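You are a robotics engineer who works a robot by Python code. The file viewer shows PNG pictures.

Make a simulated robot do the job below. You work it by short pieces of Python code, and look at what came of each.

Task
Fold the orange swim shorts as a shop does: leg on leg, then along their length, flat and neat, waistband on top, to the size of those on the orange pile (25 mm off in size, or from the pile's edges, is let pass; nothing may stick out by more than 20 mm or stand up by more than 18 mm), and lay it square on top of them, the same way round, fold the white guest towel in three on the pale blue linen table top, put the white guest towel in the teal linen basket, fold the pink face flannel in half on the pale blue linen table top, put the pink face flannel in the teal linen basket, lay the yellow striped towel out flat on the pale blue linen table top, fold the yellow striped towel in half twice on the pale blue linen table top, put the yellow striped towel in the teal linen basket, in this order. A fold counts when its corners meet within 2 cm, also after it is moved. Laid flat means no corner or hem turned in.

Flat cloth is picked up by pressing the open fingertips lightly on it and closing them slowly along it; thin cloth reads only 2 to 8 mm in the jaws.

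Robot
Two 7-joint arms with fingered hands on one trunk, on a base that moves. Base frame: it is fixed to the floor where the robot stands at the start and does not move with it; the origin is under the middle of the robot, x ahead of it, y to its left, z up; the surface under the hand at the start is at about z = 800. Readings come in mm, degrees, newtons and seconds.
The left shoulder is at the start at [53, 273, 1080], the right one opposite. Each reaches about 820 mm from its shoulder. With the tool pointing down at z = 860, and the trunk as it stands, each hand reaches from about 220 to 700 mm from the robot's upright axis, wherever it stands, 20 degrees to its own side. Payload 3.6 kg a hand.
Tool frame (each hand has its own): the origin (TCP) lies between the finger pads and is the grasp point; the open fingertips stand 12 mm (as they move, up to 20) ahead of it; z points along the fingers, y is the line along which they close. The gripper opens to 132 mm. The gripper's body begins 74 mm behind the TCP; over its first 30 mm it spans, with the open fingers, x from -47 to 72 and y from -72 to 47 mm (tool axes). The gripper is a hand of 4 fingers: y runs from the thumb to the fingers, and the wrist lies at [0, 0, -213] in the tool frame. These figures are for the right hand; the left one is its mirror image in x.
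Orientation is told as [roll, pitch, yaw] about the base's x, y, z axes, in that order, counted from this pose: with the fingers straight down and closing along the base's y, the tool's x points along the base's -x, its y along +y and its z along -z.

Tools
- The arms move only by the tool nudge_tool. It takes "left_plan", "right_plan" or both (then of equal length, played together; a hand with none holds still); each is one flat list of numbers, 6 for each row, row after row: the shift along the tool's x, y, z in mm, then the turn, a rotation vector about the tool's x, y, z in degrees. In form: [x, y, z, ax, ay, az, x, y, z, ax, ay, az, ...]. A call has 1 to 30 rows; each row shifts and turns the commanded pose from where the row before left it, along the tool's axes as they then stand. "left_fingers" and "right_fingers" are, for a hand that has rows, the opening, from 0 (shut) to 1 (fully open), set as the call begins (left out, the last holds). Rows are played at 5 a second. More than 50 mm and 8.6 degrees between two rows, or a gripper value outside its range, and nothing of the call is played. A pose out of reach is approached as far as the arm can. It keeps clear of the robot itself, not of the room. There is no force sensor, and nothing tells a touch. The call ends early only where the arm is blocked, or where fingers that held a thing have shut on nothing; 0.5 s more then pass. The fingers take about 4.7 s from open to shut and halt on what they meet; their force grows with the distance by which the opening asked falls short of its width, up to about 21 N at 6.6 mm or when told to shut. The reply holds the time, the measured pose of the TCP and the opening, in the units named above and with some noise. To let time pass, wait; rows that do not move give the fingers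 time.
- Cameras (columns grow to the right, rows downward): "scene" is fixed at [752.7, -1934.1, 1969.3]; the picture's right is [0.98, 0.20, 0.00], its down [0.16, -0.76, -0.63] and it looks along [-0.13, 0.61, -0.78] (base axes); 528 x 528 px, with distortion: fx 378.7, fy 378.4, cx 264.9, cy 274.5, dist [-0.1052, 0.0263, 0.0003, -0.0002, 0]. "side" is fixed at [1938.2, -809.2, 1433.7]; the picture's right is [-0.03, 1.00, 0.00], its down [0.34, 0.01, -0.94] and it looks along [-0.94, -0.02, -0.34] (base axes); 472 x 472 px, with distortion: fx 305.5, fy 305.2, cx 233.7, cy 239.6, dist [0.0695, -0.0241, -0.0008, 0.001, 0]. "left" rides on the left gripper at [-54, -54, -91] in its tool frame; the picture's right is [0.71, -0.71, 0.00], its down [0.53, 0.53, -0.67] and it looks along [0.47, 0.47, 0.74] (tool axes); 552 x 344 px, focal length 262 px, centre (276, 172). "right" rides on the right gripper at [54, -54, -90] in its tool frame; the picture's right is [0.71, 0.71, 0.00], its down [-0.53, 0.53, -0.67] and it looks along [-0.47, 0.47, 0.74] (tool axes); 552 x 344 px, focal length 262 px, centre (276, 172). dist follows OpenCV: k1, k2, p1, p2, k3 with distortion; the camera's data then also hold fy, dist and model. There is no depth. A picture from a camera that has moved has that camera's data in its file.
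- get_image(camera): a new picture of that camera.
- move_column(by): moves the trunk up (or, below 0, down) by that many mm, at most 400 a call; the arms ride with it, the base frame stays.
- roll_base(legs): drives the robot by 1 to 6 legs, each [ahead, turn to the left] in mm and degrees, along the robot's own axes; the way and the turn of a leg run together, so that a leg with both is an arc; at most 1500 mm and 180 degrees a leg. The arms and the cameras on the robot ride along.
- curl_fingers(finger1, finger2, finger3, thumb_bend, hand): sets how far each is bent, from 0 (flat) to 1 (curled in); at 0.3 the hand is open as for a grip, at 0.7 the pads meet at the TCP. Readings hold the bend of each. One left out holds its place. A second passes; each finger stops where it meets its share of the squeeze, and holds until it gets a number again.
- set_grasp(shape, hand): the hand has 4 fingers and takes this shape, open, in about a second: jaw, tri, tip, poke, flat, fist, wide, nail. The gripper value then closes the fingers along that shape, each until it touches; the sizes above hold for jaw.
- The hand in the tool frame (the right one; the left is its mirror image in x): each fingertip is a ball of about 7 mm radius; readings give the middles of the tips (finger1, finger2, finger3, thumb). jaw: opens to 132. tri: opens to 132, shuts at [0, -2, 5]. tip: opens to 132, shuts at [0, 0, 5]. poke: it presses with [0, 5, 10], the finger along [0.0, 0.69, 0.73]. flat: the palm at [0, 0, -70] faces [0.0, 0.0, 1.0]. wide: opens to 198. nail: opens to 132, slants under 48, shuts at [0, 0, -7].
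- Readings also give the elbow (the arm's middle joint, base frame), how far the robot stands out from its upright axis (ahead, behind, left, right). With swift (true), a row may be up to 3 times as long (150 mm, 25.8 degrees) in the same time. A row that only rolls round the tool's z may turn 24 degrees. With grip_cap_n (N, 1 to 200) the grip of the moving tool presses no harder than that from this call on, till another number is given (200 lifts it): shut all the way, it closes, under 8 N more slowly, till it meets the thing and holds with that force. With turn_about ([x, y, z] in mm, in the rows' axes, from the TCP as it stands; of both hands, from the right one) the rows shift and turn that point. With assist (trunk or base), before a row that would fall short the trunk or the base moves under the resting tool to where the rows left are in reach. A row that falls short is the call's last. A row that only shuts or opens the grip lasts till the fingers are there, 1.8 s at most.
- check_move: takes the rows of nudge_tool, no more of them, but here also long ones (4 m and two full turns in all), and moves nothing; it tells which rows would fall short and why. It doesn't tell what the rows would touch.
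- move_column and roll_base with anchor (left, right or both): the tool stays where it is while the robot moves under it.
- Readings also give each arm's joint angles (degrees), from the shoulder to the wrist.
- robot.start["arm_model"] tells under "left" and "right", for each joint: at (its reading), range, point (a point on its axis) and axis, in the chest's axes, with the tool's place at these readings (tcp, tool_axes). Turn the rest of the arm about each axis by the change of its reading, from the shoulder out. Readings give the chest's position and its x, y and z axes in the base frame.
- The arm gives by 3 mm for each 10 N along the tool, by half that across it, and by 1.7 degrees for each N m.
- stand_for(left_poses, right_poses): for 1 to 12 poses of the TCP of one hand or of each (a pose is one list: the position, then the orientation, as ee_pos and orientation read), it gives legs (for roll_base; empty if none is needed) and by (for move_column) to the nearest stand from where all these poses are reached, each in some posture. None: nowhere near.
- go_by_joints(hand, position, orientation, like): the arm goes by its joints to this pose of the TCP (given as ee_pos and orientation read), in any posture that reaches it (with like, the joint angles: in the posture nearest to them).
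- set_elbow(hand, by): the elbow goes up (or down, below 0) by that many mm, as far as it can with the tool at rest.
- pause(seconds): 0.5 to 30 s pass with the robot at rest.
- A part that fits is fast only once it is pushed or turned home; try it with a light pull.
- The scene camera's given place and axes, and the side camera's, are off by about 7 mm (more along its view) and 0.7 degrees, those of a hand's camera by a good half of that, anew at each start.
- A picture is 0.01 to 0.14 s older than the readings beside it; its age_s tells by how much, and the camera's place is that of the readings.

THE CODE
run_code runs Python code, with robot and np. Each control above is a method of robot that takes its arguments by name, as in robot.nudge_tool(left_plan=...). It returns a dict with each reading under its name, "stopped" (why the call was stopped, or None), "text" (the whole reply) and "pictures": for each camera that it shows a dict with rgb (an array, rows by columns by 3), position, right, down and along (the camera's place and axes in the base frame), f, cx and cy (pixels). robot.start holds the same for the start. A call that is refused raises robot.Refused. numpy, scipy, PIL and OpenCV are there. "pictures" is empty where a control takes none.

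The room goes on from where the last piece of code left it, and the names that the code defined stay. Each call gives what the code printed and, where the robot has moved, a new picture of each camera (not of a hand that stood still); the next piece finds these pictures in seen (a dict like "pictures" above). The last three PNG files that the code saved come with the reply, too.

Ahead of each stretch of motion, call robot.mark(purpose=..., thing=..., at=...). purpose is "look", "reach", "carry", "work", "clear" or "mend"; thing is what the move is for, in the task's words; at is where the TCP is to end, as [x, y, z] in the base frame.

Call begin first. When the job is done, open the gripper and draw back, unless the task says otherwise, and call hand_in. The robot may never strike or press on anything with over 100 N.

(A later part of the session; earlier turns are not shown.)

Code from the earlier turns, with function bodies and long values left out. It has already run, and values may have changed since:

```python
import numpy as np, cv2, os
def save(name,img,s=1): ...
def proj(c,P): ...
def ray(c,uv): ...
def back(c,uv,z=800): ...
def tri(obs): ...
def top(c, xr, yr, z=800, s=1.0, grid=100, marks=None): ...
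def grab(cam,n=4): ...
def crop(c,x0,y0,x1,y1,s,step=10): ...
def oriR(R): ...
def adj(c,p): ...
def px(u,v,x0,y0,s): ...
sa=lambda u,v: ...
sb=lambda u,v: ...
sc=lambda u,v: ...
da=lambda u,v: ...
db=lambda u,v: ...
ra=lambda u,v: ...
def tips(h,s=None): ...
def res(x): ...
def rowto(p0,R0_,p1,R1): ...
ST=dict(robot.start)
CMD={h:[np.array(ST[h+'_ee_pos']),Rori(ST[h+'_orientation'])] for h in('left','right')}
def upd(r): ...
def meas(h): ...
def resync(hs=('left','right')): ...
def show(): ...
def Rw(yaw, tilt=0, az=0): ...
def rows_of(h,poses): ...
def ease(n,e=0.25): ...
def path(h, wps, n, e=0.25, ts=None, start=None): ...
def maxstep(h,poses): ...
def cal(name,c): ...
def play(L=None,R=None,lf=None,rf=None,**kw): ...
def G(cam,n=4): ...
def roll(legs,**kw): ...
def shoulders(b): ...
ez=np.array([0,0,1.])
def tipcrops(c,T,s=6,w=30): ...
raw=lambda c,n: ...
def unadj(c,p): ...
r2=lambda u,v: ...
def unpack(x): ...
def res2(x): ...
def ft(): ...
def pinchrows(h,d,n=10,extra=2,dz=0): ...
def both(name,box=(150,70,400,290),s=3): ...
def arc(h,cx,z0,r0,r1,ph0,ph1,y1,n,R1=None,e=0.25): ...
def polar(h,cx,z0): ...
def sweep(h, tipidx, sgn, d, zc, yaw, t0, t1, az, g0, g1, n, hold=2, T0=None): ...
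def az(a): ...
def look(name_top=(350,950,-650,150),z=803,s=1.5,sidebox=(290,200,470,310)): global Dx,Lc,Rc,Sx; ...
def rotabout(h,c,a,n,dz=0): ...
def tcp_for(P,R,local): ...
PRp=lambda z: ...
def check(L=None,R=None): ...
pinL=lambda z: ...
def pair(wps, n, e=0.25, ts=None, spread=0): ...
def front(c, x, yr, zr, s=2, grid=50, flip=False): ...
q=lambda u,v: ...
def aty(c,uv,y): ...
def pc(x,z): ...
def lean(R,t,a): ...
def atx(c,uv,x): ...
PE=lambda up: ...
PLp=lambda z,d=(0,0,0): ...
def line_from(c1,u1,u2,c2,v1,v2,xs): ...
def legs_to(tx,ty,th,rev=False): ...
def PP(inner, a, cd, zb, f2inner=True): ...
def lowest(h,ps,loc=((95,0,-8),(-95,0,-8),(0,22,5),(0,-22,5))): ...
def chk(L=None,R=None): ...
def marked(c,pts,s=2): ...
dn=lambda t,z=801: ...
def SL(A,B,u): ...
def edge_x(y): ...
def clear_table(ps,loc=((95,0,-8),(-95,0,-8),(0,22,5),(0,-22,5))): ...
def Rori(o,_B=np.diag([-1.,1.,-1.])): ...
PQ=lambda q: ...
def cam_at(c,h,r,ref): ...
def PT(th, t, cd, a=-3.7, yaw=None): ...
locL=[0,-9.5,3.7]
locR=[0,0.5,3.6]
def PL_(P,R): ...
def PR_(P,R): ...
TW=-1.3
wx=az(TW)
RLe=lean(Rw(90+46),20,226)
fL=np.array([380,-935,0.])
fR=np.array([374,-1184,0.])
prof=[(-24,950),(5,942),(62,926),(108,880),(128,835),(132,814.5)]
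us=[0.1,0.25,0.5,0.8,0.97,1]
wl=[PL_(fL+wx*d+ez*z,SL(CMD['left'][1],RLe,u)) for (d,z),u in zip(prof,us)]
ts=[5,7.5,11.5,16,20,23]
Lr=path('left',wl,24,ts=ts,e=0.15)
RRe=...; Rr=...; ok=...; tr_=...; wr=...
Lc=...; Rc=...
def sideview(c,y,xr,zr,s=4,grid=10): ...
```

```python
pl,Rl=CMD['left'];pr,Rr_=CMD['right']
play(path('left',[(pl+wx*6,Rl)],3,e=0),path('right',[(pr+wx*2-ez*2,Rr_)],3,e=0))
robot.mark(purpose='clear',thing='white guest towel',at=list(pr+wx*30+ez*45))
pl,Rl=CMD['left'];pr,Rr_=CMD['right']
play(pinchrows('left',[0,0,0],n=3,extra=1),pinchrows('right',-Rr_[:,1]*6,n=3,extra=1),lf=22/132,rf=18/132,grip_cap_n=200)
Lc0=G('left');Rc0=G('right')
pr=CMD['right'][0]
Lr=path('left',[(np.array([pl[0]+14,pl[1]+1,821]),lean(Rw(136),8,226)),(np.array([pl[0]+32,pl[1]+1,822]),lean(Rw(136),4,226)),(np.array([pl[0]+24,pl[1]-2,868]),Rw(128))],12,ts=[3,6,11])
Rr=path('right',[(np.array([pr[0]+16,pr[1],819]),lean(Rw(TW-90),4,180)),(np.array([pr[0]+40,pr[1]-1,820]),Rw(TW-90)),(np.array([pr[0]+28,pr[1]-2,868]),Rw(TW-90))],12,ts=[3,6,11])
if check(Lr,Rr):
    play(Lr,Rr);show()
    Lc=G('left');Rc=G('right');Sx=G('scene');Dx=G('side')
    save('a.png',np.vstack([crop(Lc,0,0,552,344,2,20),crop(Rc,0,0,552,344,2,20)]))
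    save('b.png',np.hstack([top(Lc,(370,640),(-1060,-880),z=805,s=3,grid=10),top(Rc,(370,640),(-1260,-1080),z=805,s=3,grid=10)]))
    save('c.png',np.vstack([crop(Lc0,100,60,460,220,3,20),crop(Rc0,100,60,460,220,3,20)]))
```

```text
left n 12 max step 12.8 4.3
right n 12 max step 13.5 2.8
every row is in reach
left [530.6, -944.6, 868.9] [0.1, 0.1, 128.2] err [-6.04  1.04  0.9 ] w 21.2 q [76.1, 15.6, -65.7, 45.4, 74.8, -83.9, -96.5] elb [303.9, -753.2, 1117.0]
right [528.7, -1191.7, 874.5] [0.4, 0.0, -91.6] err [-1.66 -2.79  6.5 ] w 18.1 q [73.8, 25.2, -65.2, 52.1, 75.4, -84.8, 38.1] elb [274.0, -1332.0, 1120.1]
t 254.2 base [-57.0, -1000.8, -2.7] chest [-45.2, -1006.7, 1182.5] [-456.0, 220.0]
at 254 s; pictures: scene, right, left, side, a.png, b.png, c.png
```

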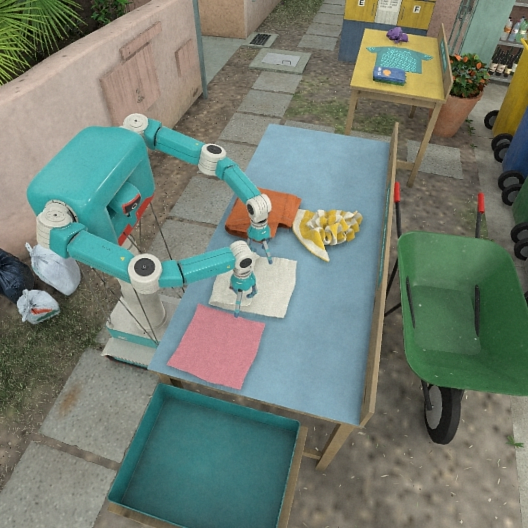

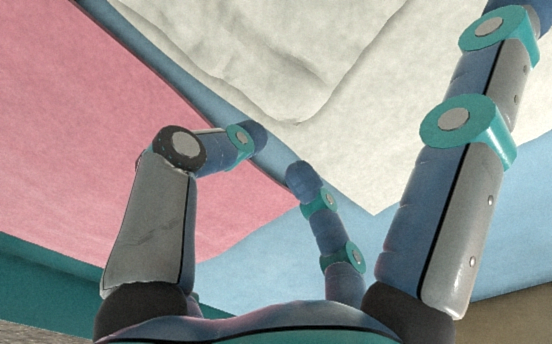

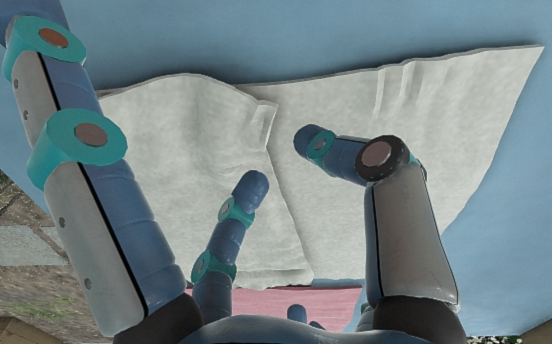

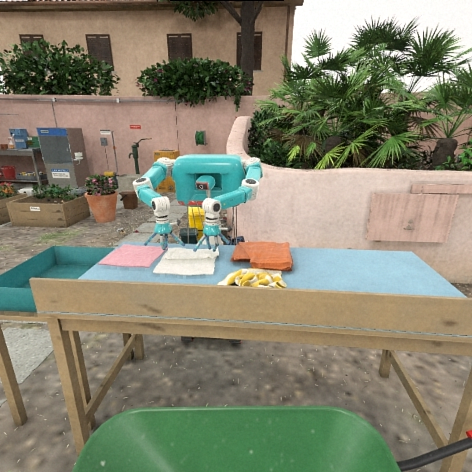

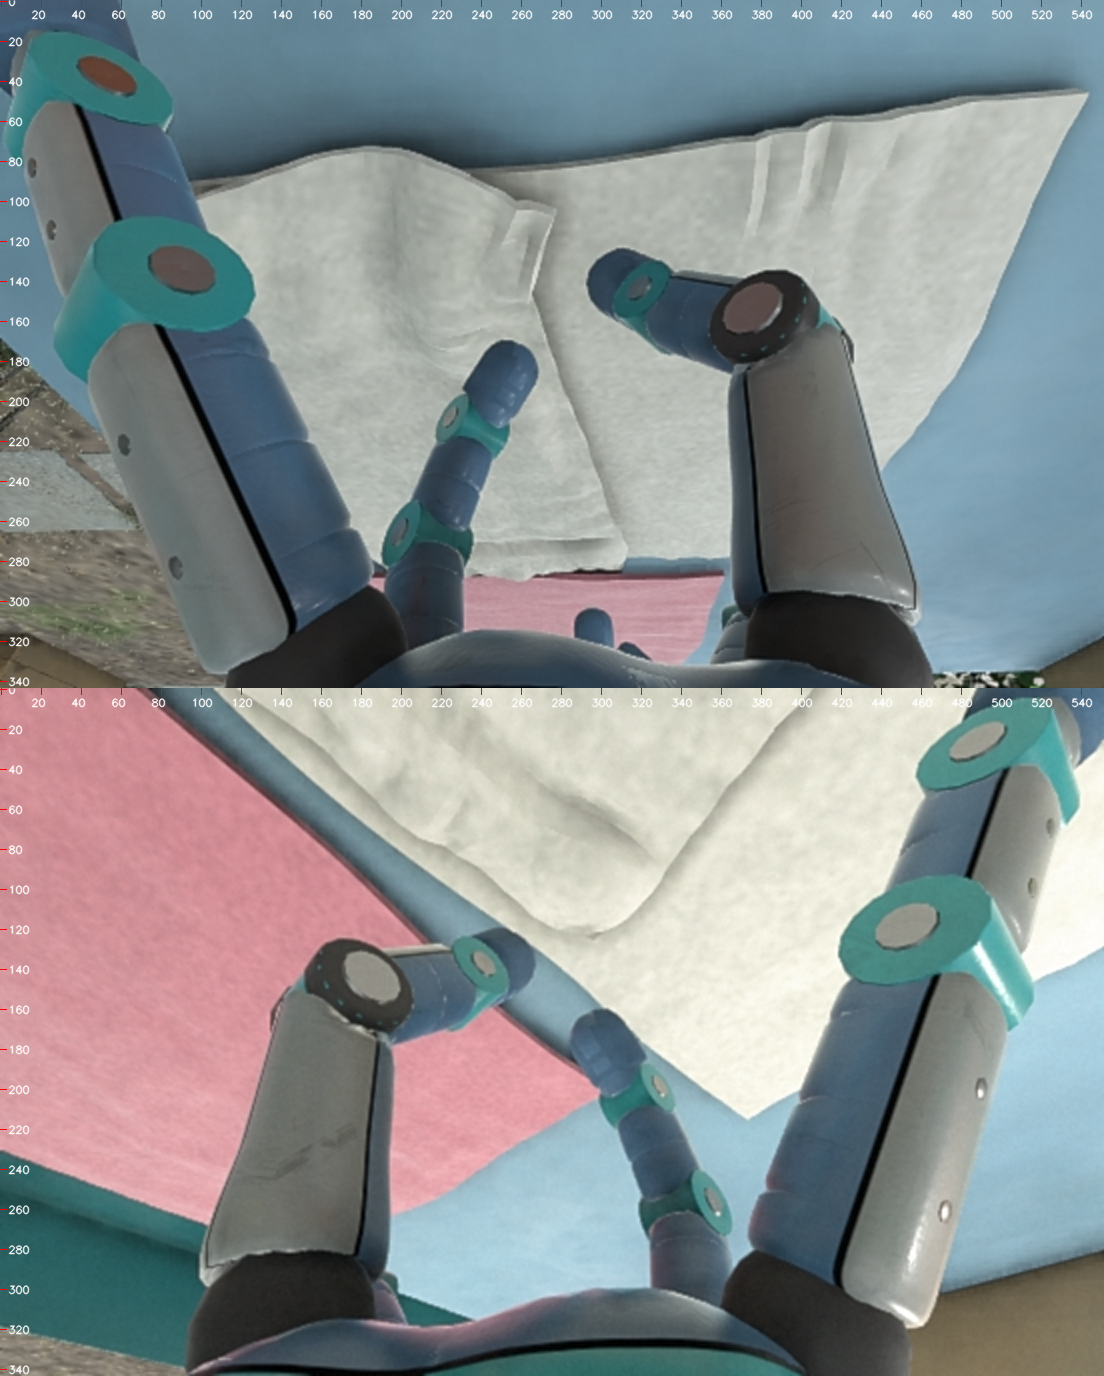

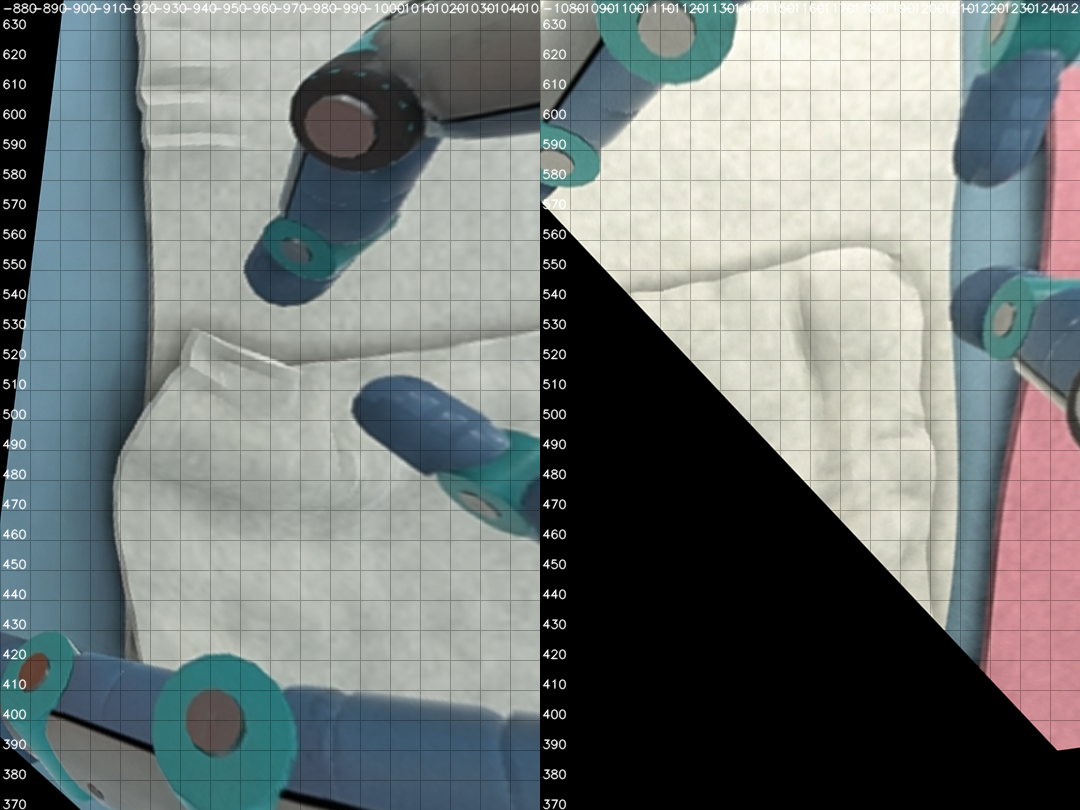

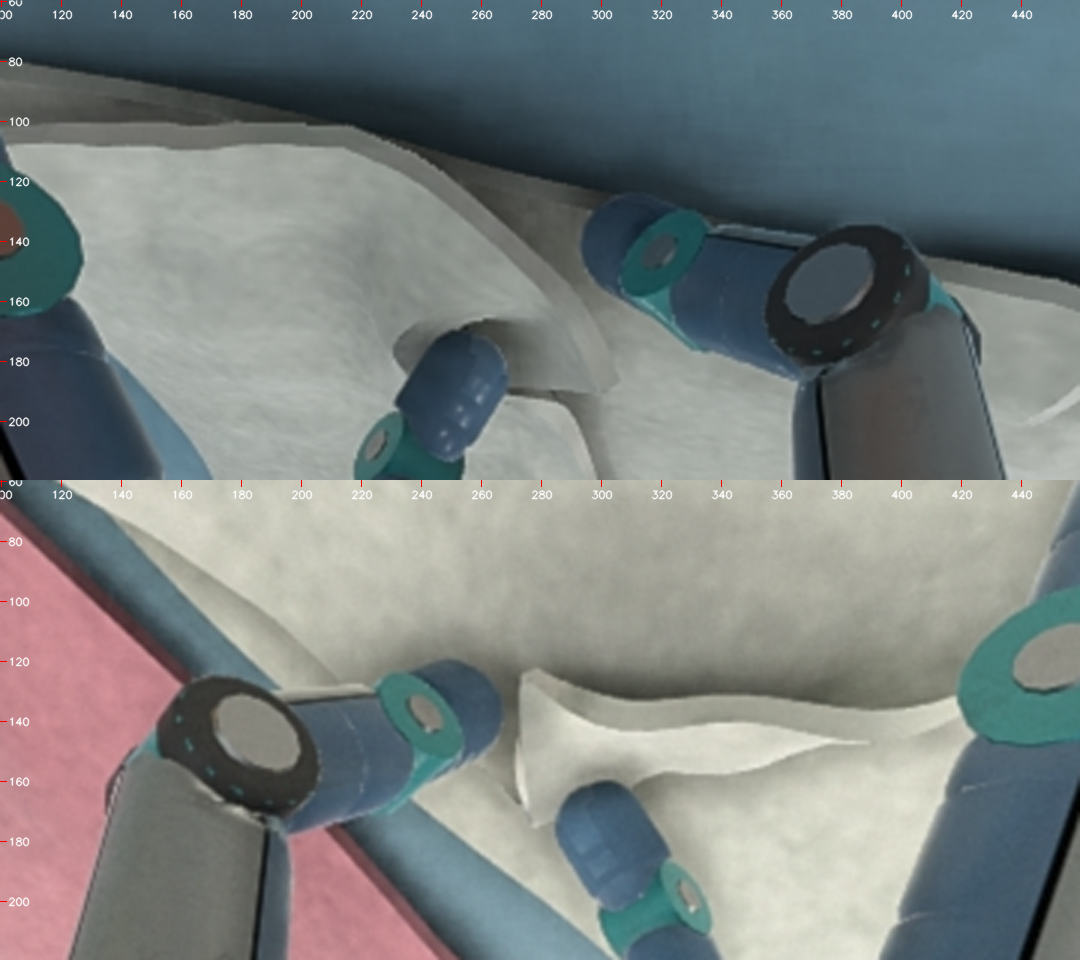

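```python
resync()
print('L cam: FL',back(Lc,(543,46),801),'A',back(Lc,(277,104),807),'hem',back(Lc,[(265,150),(285,205),(312,270)],805).round(0).tolist(),'edge',back(Lc,[(277,85),(350,74)],801).round(0).tolist())
print('R cam: FR',back(Rc,(374,214),801),'A',back(Rc,[(296,123),(270,118),(315,112),(385,22)],806).round(0).tolist(),'edge',back(Rc,[(290,150),(200,88)],801).round(0).tolist())
save('a.png',top(Sx,(330,750),(-1300,-850),z=804,s=2.5,grid=50));save('b.png',crop(Rc,200,40,380,180,6));save('c.png',crop(Dx,140,235,230,285,12))
```

```text
L cam: FL [ 682.8  -929.14  801.  ] A [ 530.39 -943.17  807.  ] hem [[517.0, -980.0, 805.0], [526.0, -1042.0, 805.0], [546.0, -1163.0, 805.0]] edge [[532.0, -934.0, 801.0], [576.0, -932.0, 801.0]]
R cam: FR [  686.47 -1219.36   801.  ] A [[553.0, -1198.0, 806.0], [538.0, -1208.0, 806.0], [557.0, -1184.0, 806.0], [543.0, -1122.0, 806.0]] edge [[570.0, -1220.0, 801.0], [491.0, -1225.0, 801.0]]
at 254 s; pictures: a.png, b.png, c.png
```

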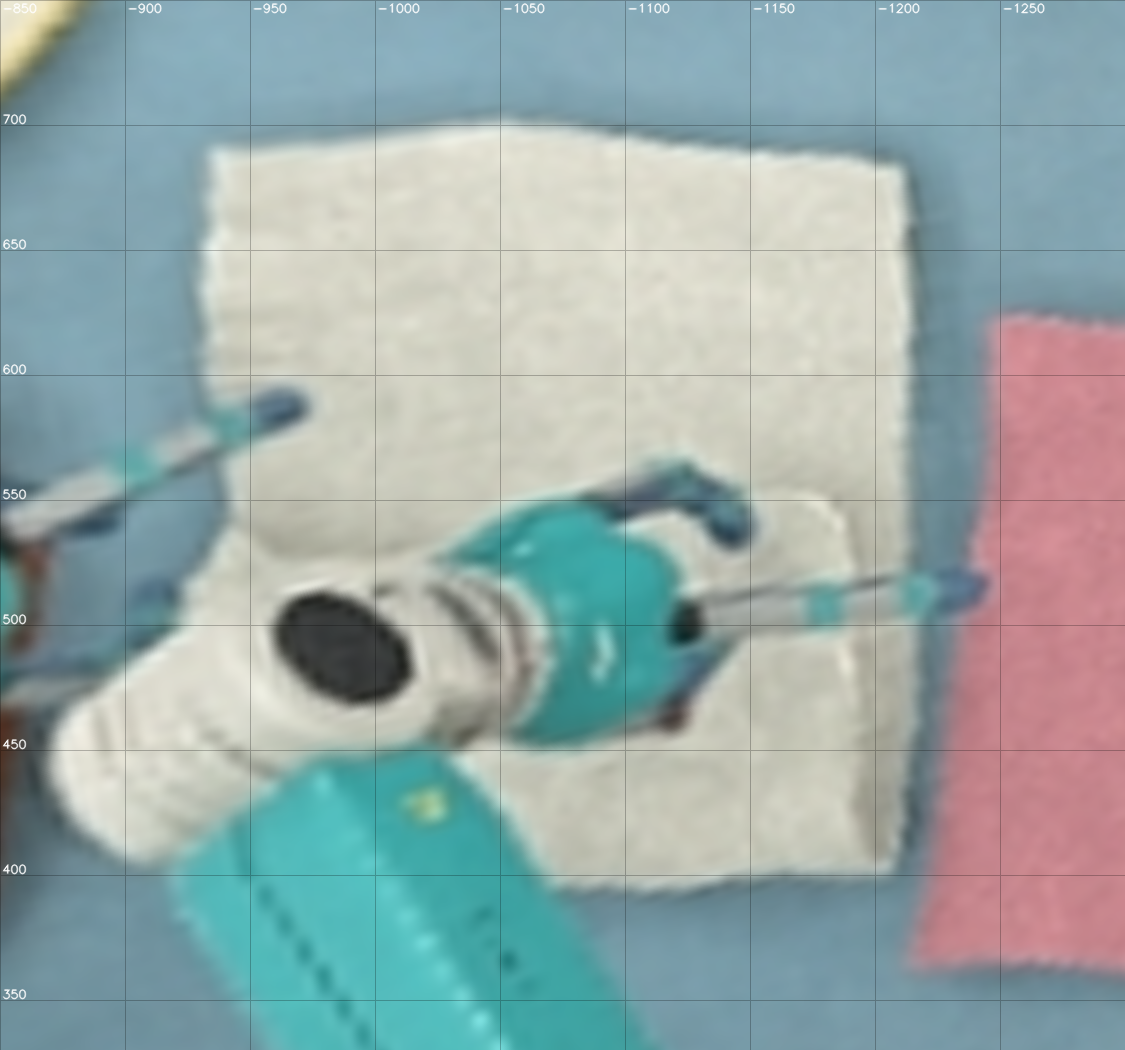

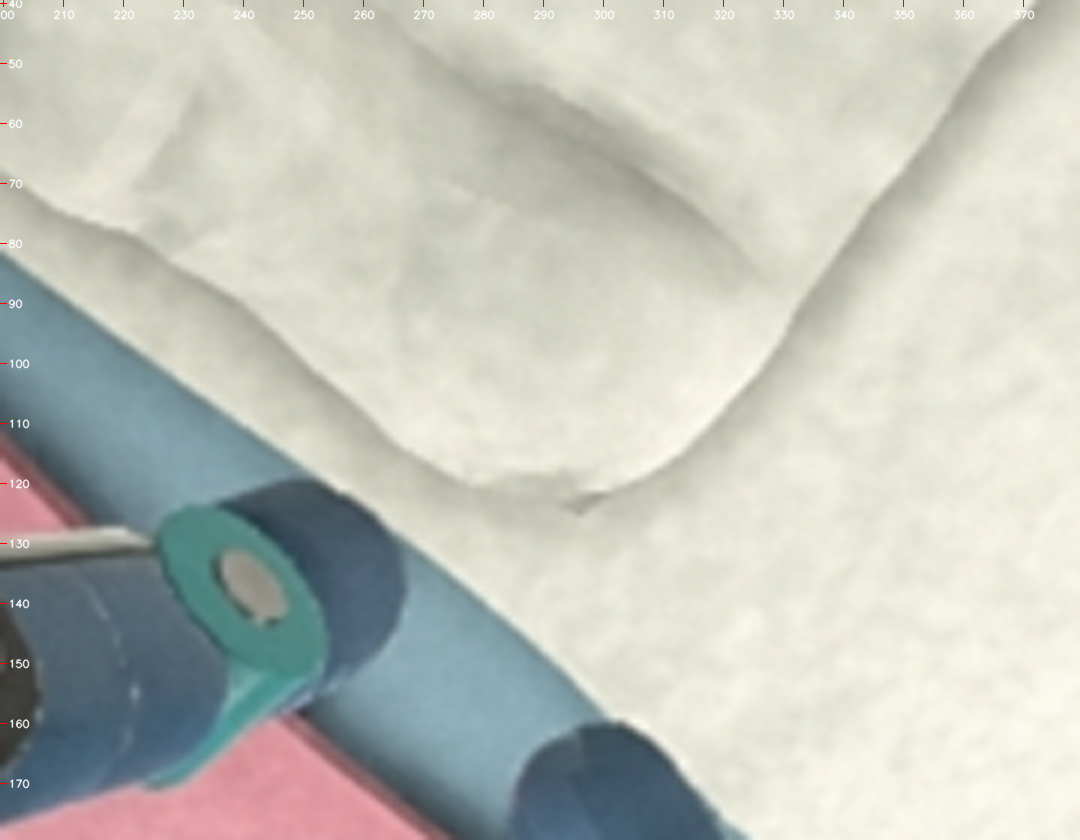

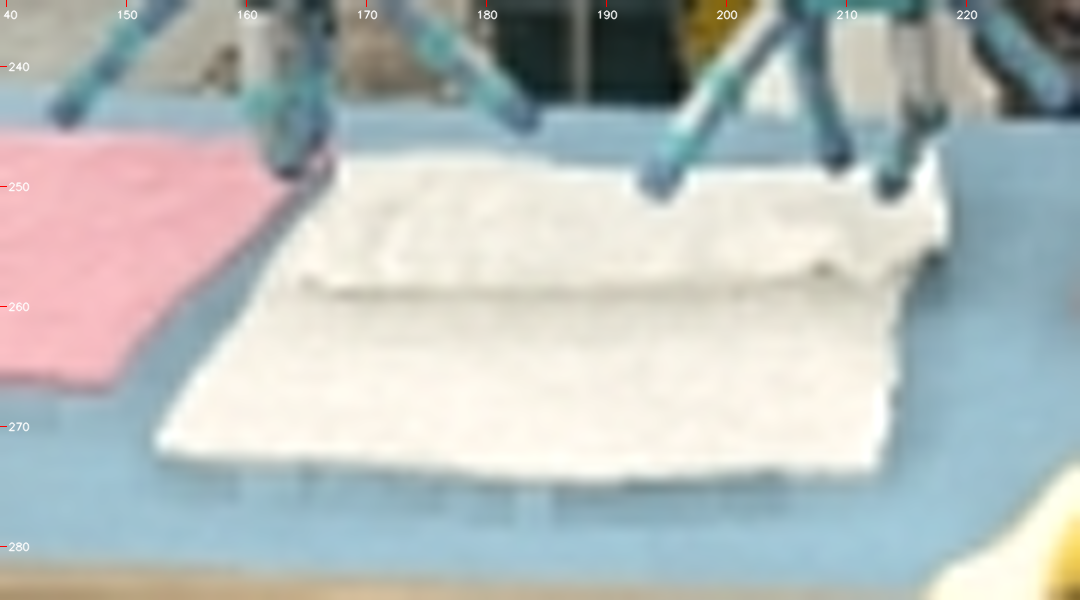

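```python
robot.mark(purpose='mend',thing='white guest towel',at=[515,-1182,813])
def P2(f2,a,cd,zb,t=2):
    # right hand: finger2 (at azimuth a from the thumb) stands at f2, tip bottom zb
    R=lean(Rw(a-90),t,a+180);return (tcp_for([f2[0],f2[1],zb+7],R,[0,cd/2,5]),R)
f2=np.array([576,-1180.])
RLp=Rw(128)
Lr=path('left',[(np.array([510,-957,835.]),RLp),(np.array([508,-957,817.]),RLp)],15,ts=[11,15])
Rr=path('right',[P2(f2,0,118,826),P2(f2,0,118,803)],15,ts=[11,15])
if check(Lr,Rr):
    play(Lr,Rr,rf=104/132);show();print(tips('left',ST),tips('right',ST),ST['right_fingertips'])
    Lc=G('left');Rc=G('right')
    save('a.png',np.vstack([crop(Lc,0,0,552,344,2,20),crop(Rc,0,0,552,344,2,20)]))
```

```text
left n 15 max step 5.1 0.0
right n 15 max step 6.5 0.3
every row is in reach
left [507.4, -956.4, 817.4] [0.1, 0.2, 128.1] err [-0.6  0.6  0.4] w 21.2 q [71.1, 13.5, -67.4, 47.4, 71.4, -79.8, -93.2] elb [295.0, -755.1, 1086.8]
right [517.3, -1179.6, 817.0] [-1.9, -0.1, -90.0] err [ 0.09  0.4  -0.06] w 103.5 q [70.4, 19.3, -66.3, 44.2, 73.7, -81.1, 33.9] elb [270.1, -1307.1, 1092.0]
t 257.6 base [-57.0, -1000.8, -2.7] chest [-45.4, -1006.6, 1182.6] [-456.0, 220.0]
[[  447.46  -880.74   825.66]
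 [  492.6   -967.52   812.53]
 [  566.56 -1032.47   827.04]
 [  522.03  -945.09   810.97]] [[  517.68 -1085.59   825.33]
 [  574.77 -1179.01   809.09]
 [  517.79 -1275.28   825.76]
 [  458.26 -1179.51   813.66]] [[94.0, 0.1, -8.5], [0.6, 57.7, 6.0], [-95.7, 0.2, -8.6], [0.1, -58.9, 5.3]]
at 258 s; pictures: scene, right, left, side, a.png
```

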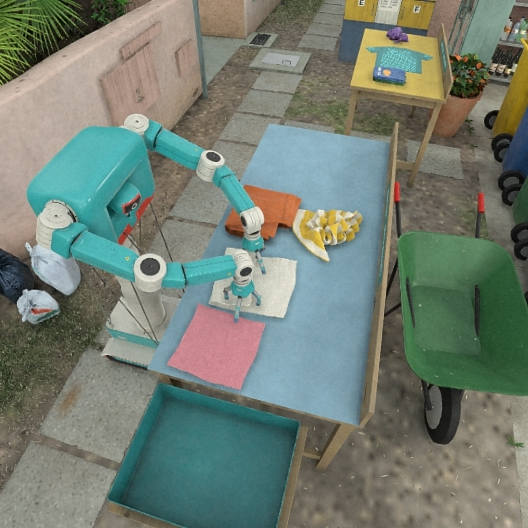

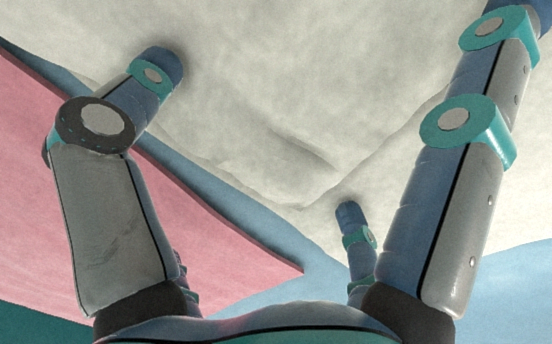

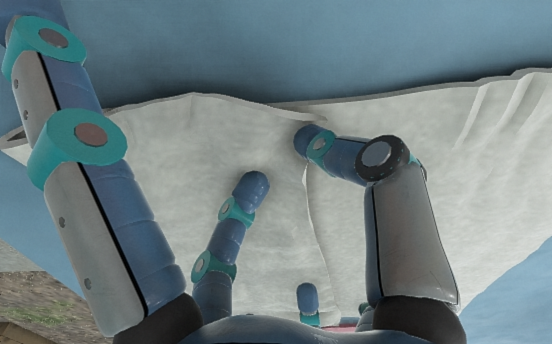

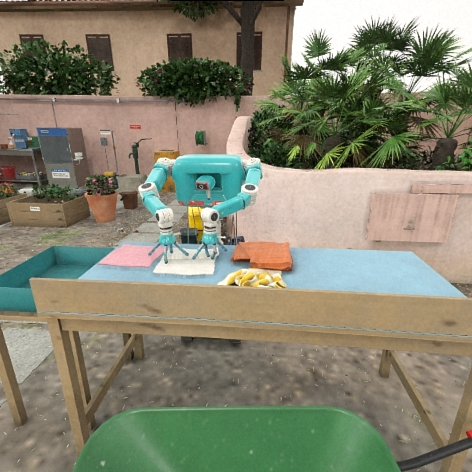

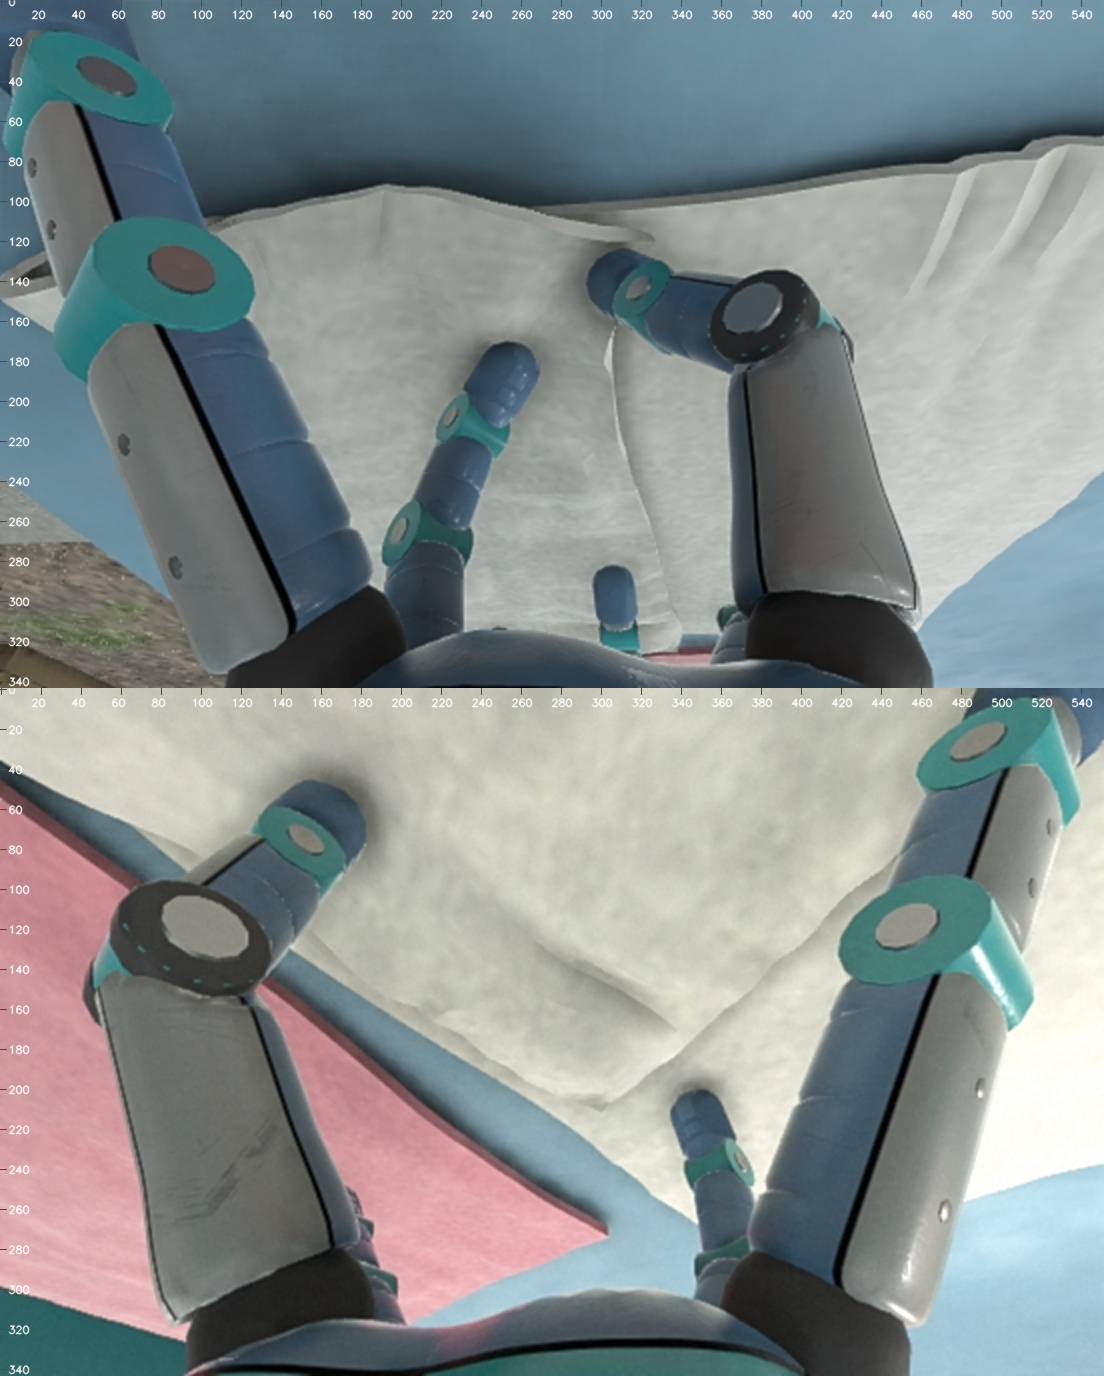

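```python
play(path('left',[(np.array([508,-957,814.5]),RLp)],2,e=0),path('right',[P2(f2,0,118,799,t=1.7)],2,e=0));show()
Rc0=G('right')
Rr=path('right',[P2(f2,4.5,146,799,t=1.4)],5,e=0);Rr+=[Rr[-1]]
play(None,Rr,rf=1.0);show();print(tips('right',ST),ST['right_fingertips'])
Lc=G('left');Rc=G('right');Sx=G('scene')
save('a.png',np.hstack([top(Rc0,(380,700),(-1260,-1100),z=804,s=3,grid=20),top(Rc,(380,700),(-1260,-1100),z=804,s=3,grid=20)]))
save('b.png',crop(Rc,0,0,552,344,2,20));save('c.png',top(Sx,(330,750),(-1300,-850),z=804,s=2,grid=50))
```

```text
left [507.2, -956.6, 816.3] [0.1, 0.2, 128.1] err [-0.8  0.4  1.8] w 21.9 q [71.1, 13.3, -67.4, 46.8, 71.4, -79.6, -93.6] elb [294.0, -756.2, 1086.1]
right [517.2, -1179.7, 814.8] [-1.4, 0.0, -90.0] err [0.03 0.3  2.05] w 103.8 q [70.1, 19.3, -66.3, 44.3, 73.4, -80.5, 34.0] elb [269.0, -1306.9, 1089.9]
t 258.6 base [-57.0, -1000.8, -2.7] chest [-46.2, -1006.6, 1182.6] [-456.0, 220.0]
left [507.4, -956.5, 816.3] [0.1, 0.2, 128.1] err [-0.6  0.5  1.8] w 22.2 q [71.1, 13.2, -67.4, 46.7, 71.4, -79.5, -93.6] elb [293.9, -756.1, 1087.0]
right [503.0, -1185.6, 814.0] [-1.4, 0.1, -85.4] err [-0.37  0.12  1.22] w 131.4 q [68.8, 23.6, -68.7, 52.8, 74.6, -80.2, 33.8] elb [265.1, -1331.0, 1090.0]
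t 260.1 base [-57.0, -1000.8, -2.7] chest [-45.9, -1006.6, 1183.5] [-456.0, 220.0]
[[  496.23 -1090.35   821.85]
 [  576.73 -1179.76   807.39]
 [  511.08 -1280.97   822.43]
 [  431.25 -1191.67   810.56]] [[95.5, 0.7, -7.7], [-0.1, 74.1, 4.8], [-95.7, 0.2, -8.6], [-0.3, -71.9, 5.2]]
at 260 s; pictures: scene, right, side, a.png, b.png, c.png
```

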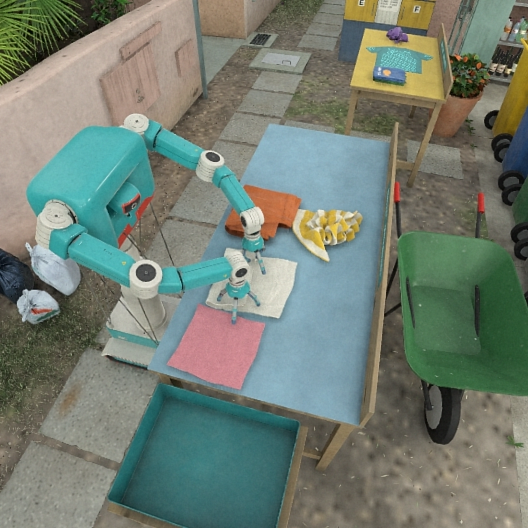

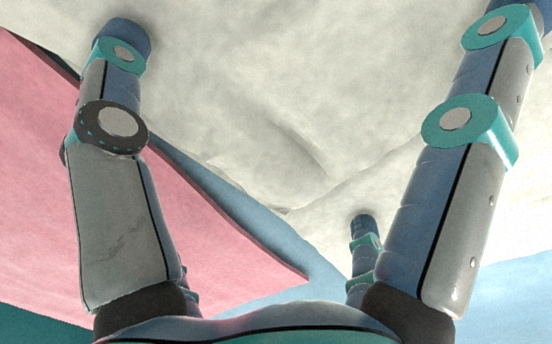

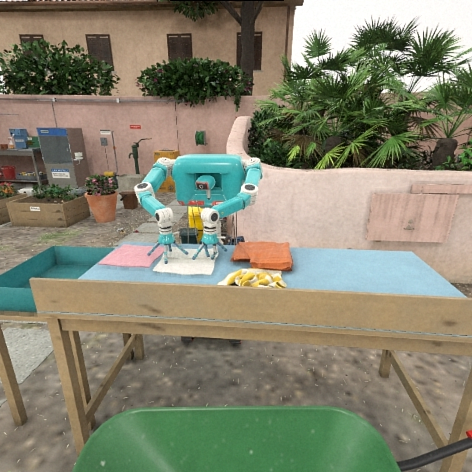

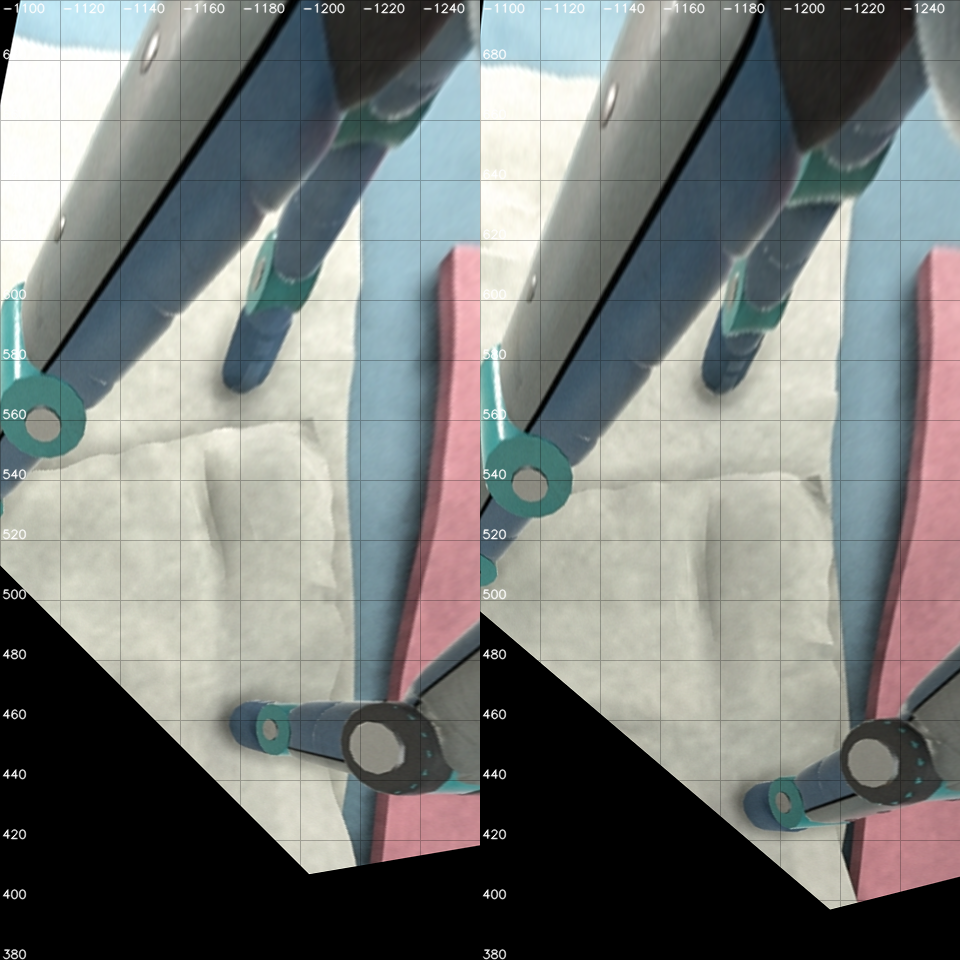

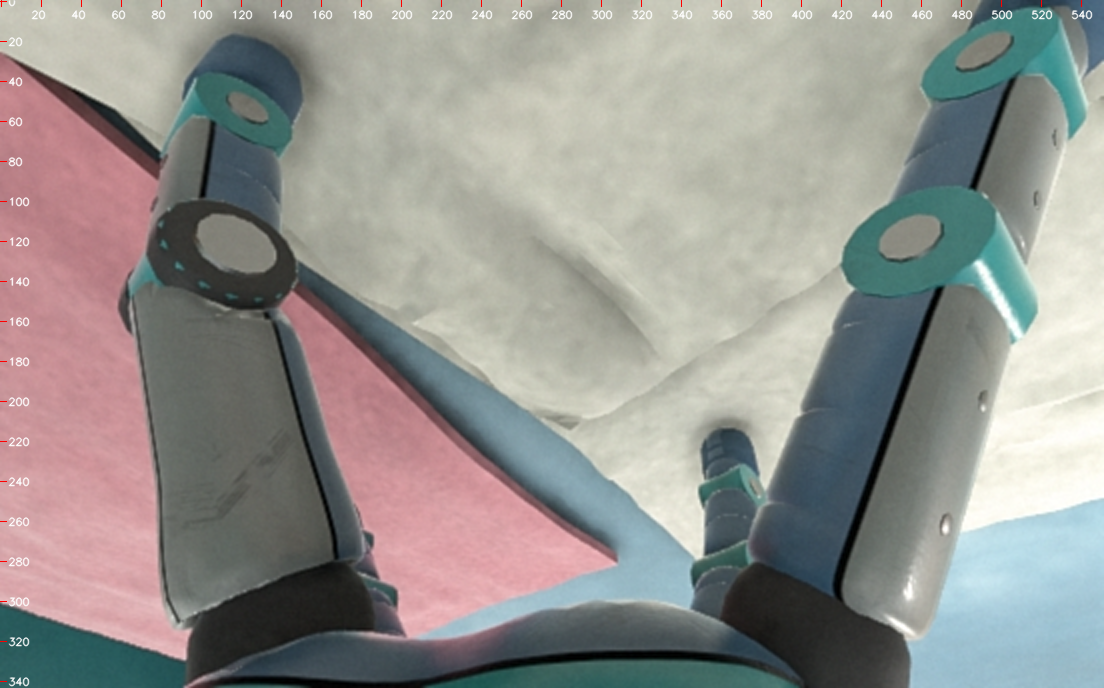

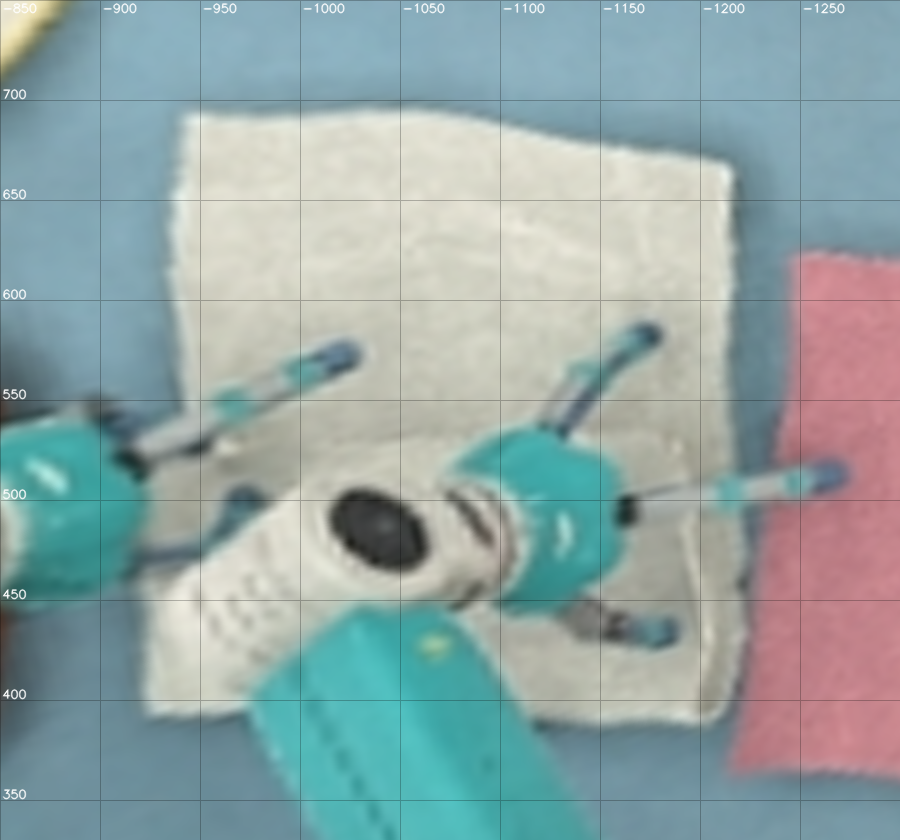

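```python
Sx=G('scene',10);Dx=G('side',10)
save('a.png',crop(Sx,195,280,305,330,11));save('b.png',crop(Dx,140,235,230,285,12));save('c.png',crop(Lc,0,0,552,344,2,20))
```

```text
at 260 s; pictures: a.png, b.png, c.png
```

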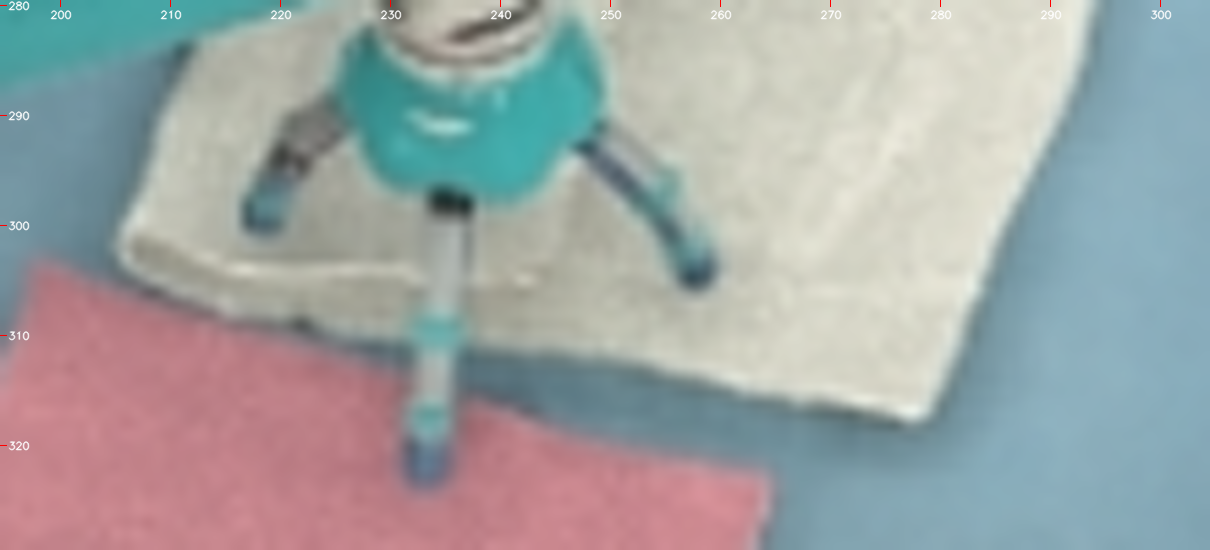

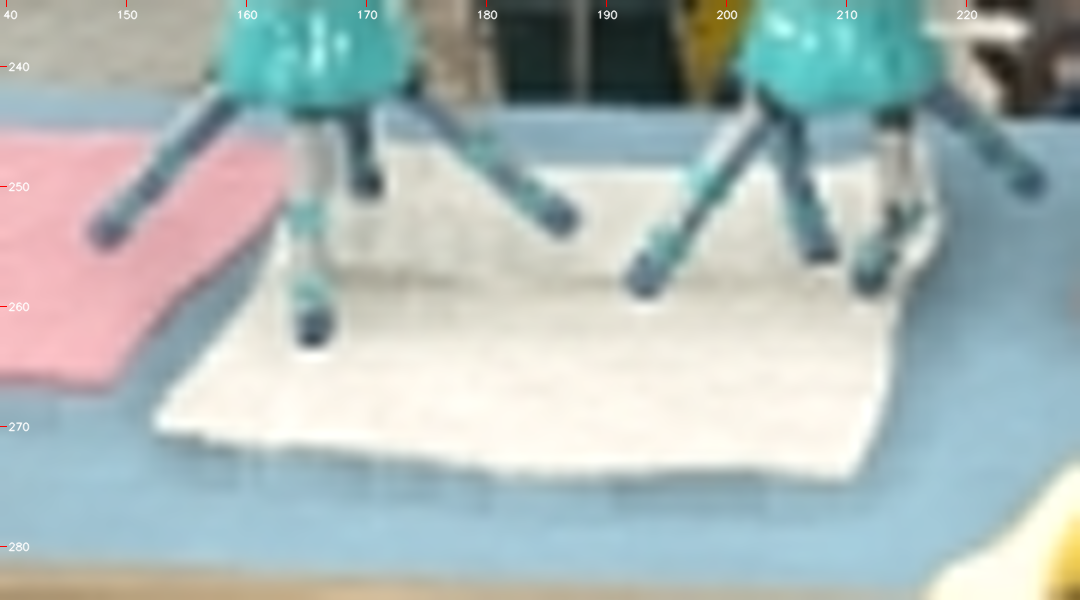

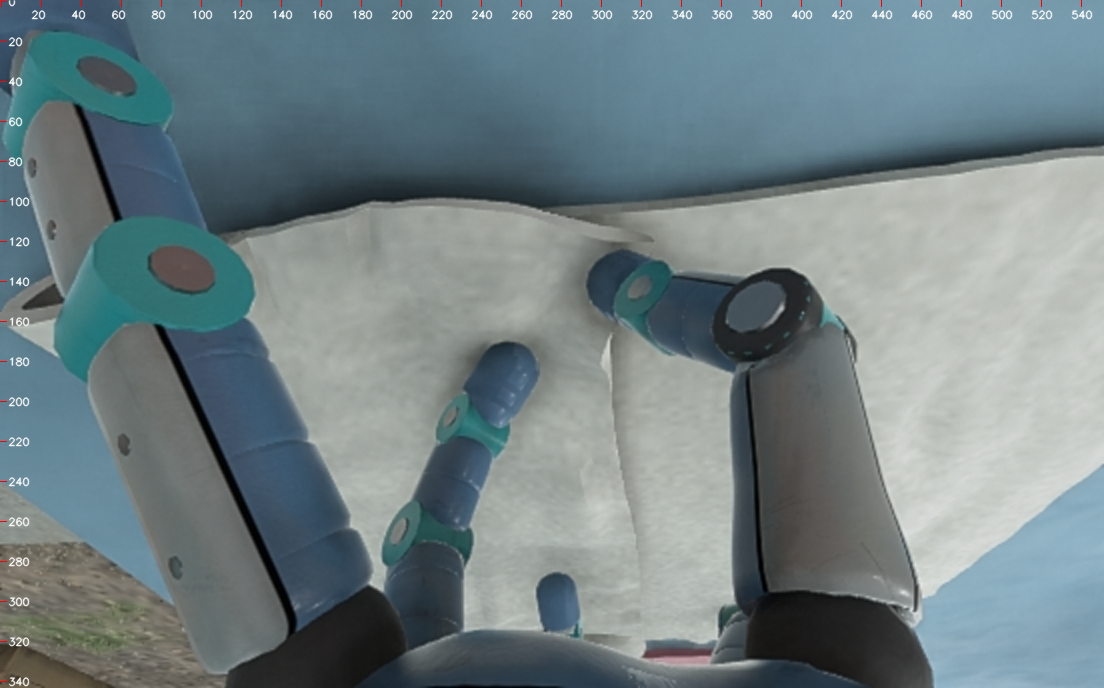

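```python
import time,datetime;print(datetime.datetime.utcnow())
Rr=path('right',[P2(f2,3,140,796,t=6),P2(f2,1,114,796,t=7)],6,ts=[2,6],e=0)
play(None,Rr,rf=100/132)
play(None,path('right',[P2(f2,1,114,795.5,t=3.6)],3,e=0));show();print(tips('right',ST))
Rc0=G('right');Sx0=G('scene')
Rr=path('right',[P2(f2,2.5,146,795.5,t=2.8)],6,e=0);Rr+=[Rr[-1]]
play(None,Rr,rf=1.0);show();print(tips('right',ST),ST['right_fingertips'])
Lc=G('left');Rc=G('right');Sx=G('scene')
save('a.png',np.hstack([top(Rc0,(380,700),(-1260,-1100),z=804,s=3,grid=20),top(Rc,(380,700),(-1260,-1100),z=804,s=3,grid=20)]))
save('c.png',np.hstack([top(Sx0,(350,720),(-1260,-900),z=804,s=1.6,grid=50),top(Sx,(350,720),(-1260,-900),z=804,s=1.6,grid=50)]))
```

```text
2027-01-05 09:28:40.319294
STOPPED: stopped in row 6 (right hand): the held thing left the tool; the commanded pose is now the measured one
t: 262.5
left_ee_pos: [507.1, -956.1, 816.6]
left_orientation: [0.2, 0.1, 128.1]
left_gripper_width: 21.3
left_shape: tip
left_bend: [0.06, 0.63, 0.06, 0.64]
left_fingertips: [[-96.5, 0.5, -8.6], [-0.1, 18.0, 5.0], [96.4, 0.4, -9.3], [0.0, -17.6, 5.0]]
left_joint angles: [71.1, 13.2, -67.4, 46.7, 71.4, -79.6, -93.7]
left_elbow: [293.9, -756.1, 1087.0]
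right_ee_pos: [524.8, -1180.2, 817.8]
right_orientation: [-5.7, -0.1, -88.6]
right_gripper_width: 112.9
right_shape: tip
right_bend: [0.06, 0.33, 0.06, 0.37]
right_fingertips: [[96.1, 0.4, -8.7], [0.3, 68.1, 3.8], [-96.1, -0.5, -10.5], [-0.4, -57.0, 5.9]]
right_joint angles: [74.7, 11.0, -67.0, 24.0, 78.1, -82.0, 21.5]
right_elbow: [273.9, -1255.9, 1103.0]
right joints allow a turn about the tool's z of: [160.0, -190.0]
trunk travel left (down, up): [-456.0, 220.0]
robot x, y, heading: [-57.0, -1000.8, -2.7]
stands out: [670.0, 260.0, 340.0, 350.0]
chest position: [-46.1, -1006.4, 1183.4]
chest axes: [[0.9985, -0.0482, -0.0241], [0.0484, 0.9988, 0.0063], [0.0238, -0.0074, 0.9997]]
stopped in row 6 (right hand): the held thing left the tool; the commanded pose is now the measured one
Traceback (most recent call last):
  File "code108", line 3, in <module>
    play(None,Rr,rf=100/132)
    ~~~~^^^^^^^^^^^^^^^^^^^^
  File "code8", line 77, in play
    print(r['text']);resync();raise RuntimeError('stopped')
                              ^^^^^^^^^^^^^^^^^^^^^^^^^^^^^
RuntimeError: stopped
at 263 s; pictures: scene, right, side
```

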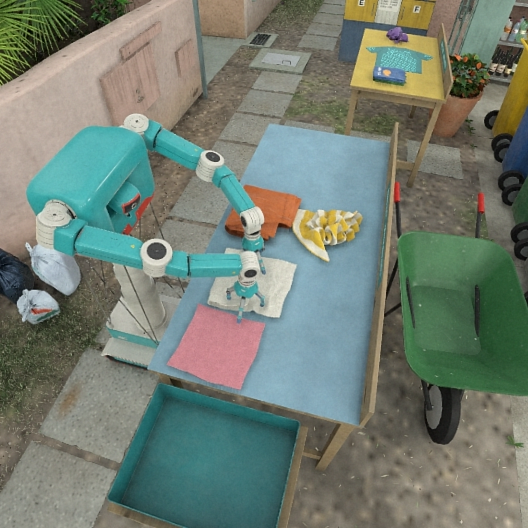

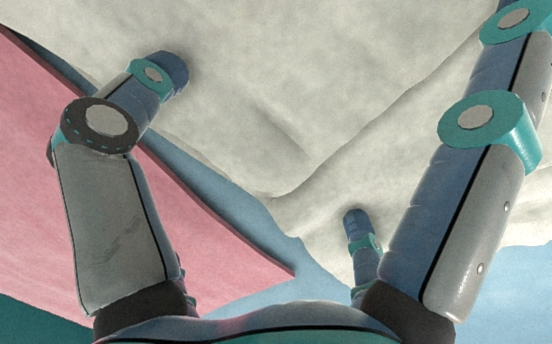

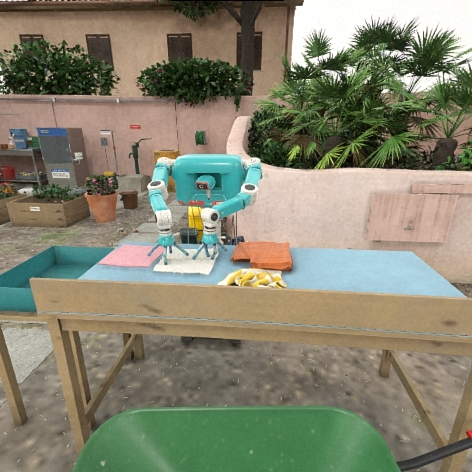

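```python
print(tips('right',ST))
Rc=G('right');Sx=G('scene',8)
save('a.png',top(Rc,(380,700),(-1260,-1100),z=804,s=3,grid=20))
save('c.png',top(Sx,(350,720),(-1260,-900),z=804,s=2.5,grid=50));save('b.png',crop(Sx,195,280,305,330,11))
```

```text
[[  523.71 -1084.08   826.25]
 [  592.16 -1178.27   807.25]
 [  527.69 -1276.24   828.47]
 [  467.52 -1182.     817.59]]
at 263 s; pictures: a.png, c.png, b.png
```

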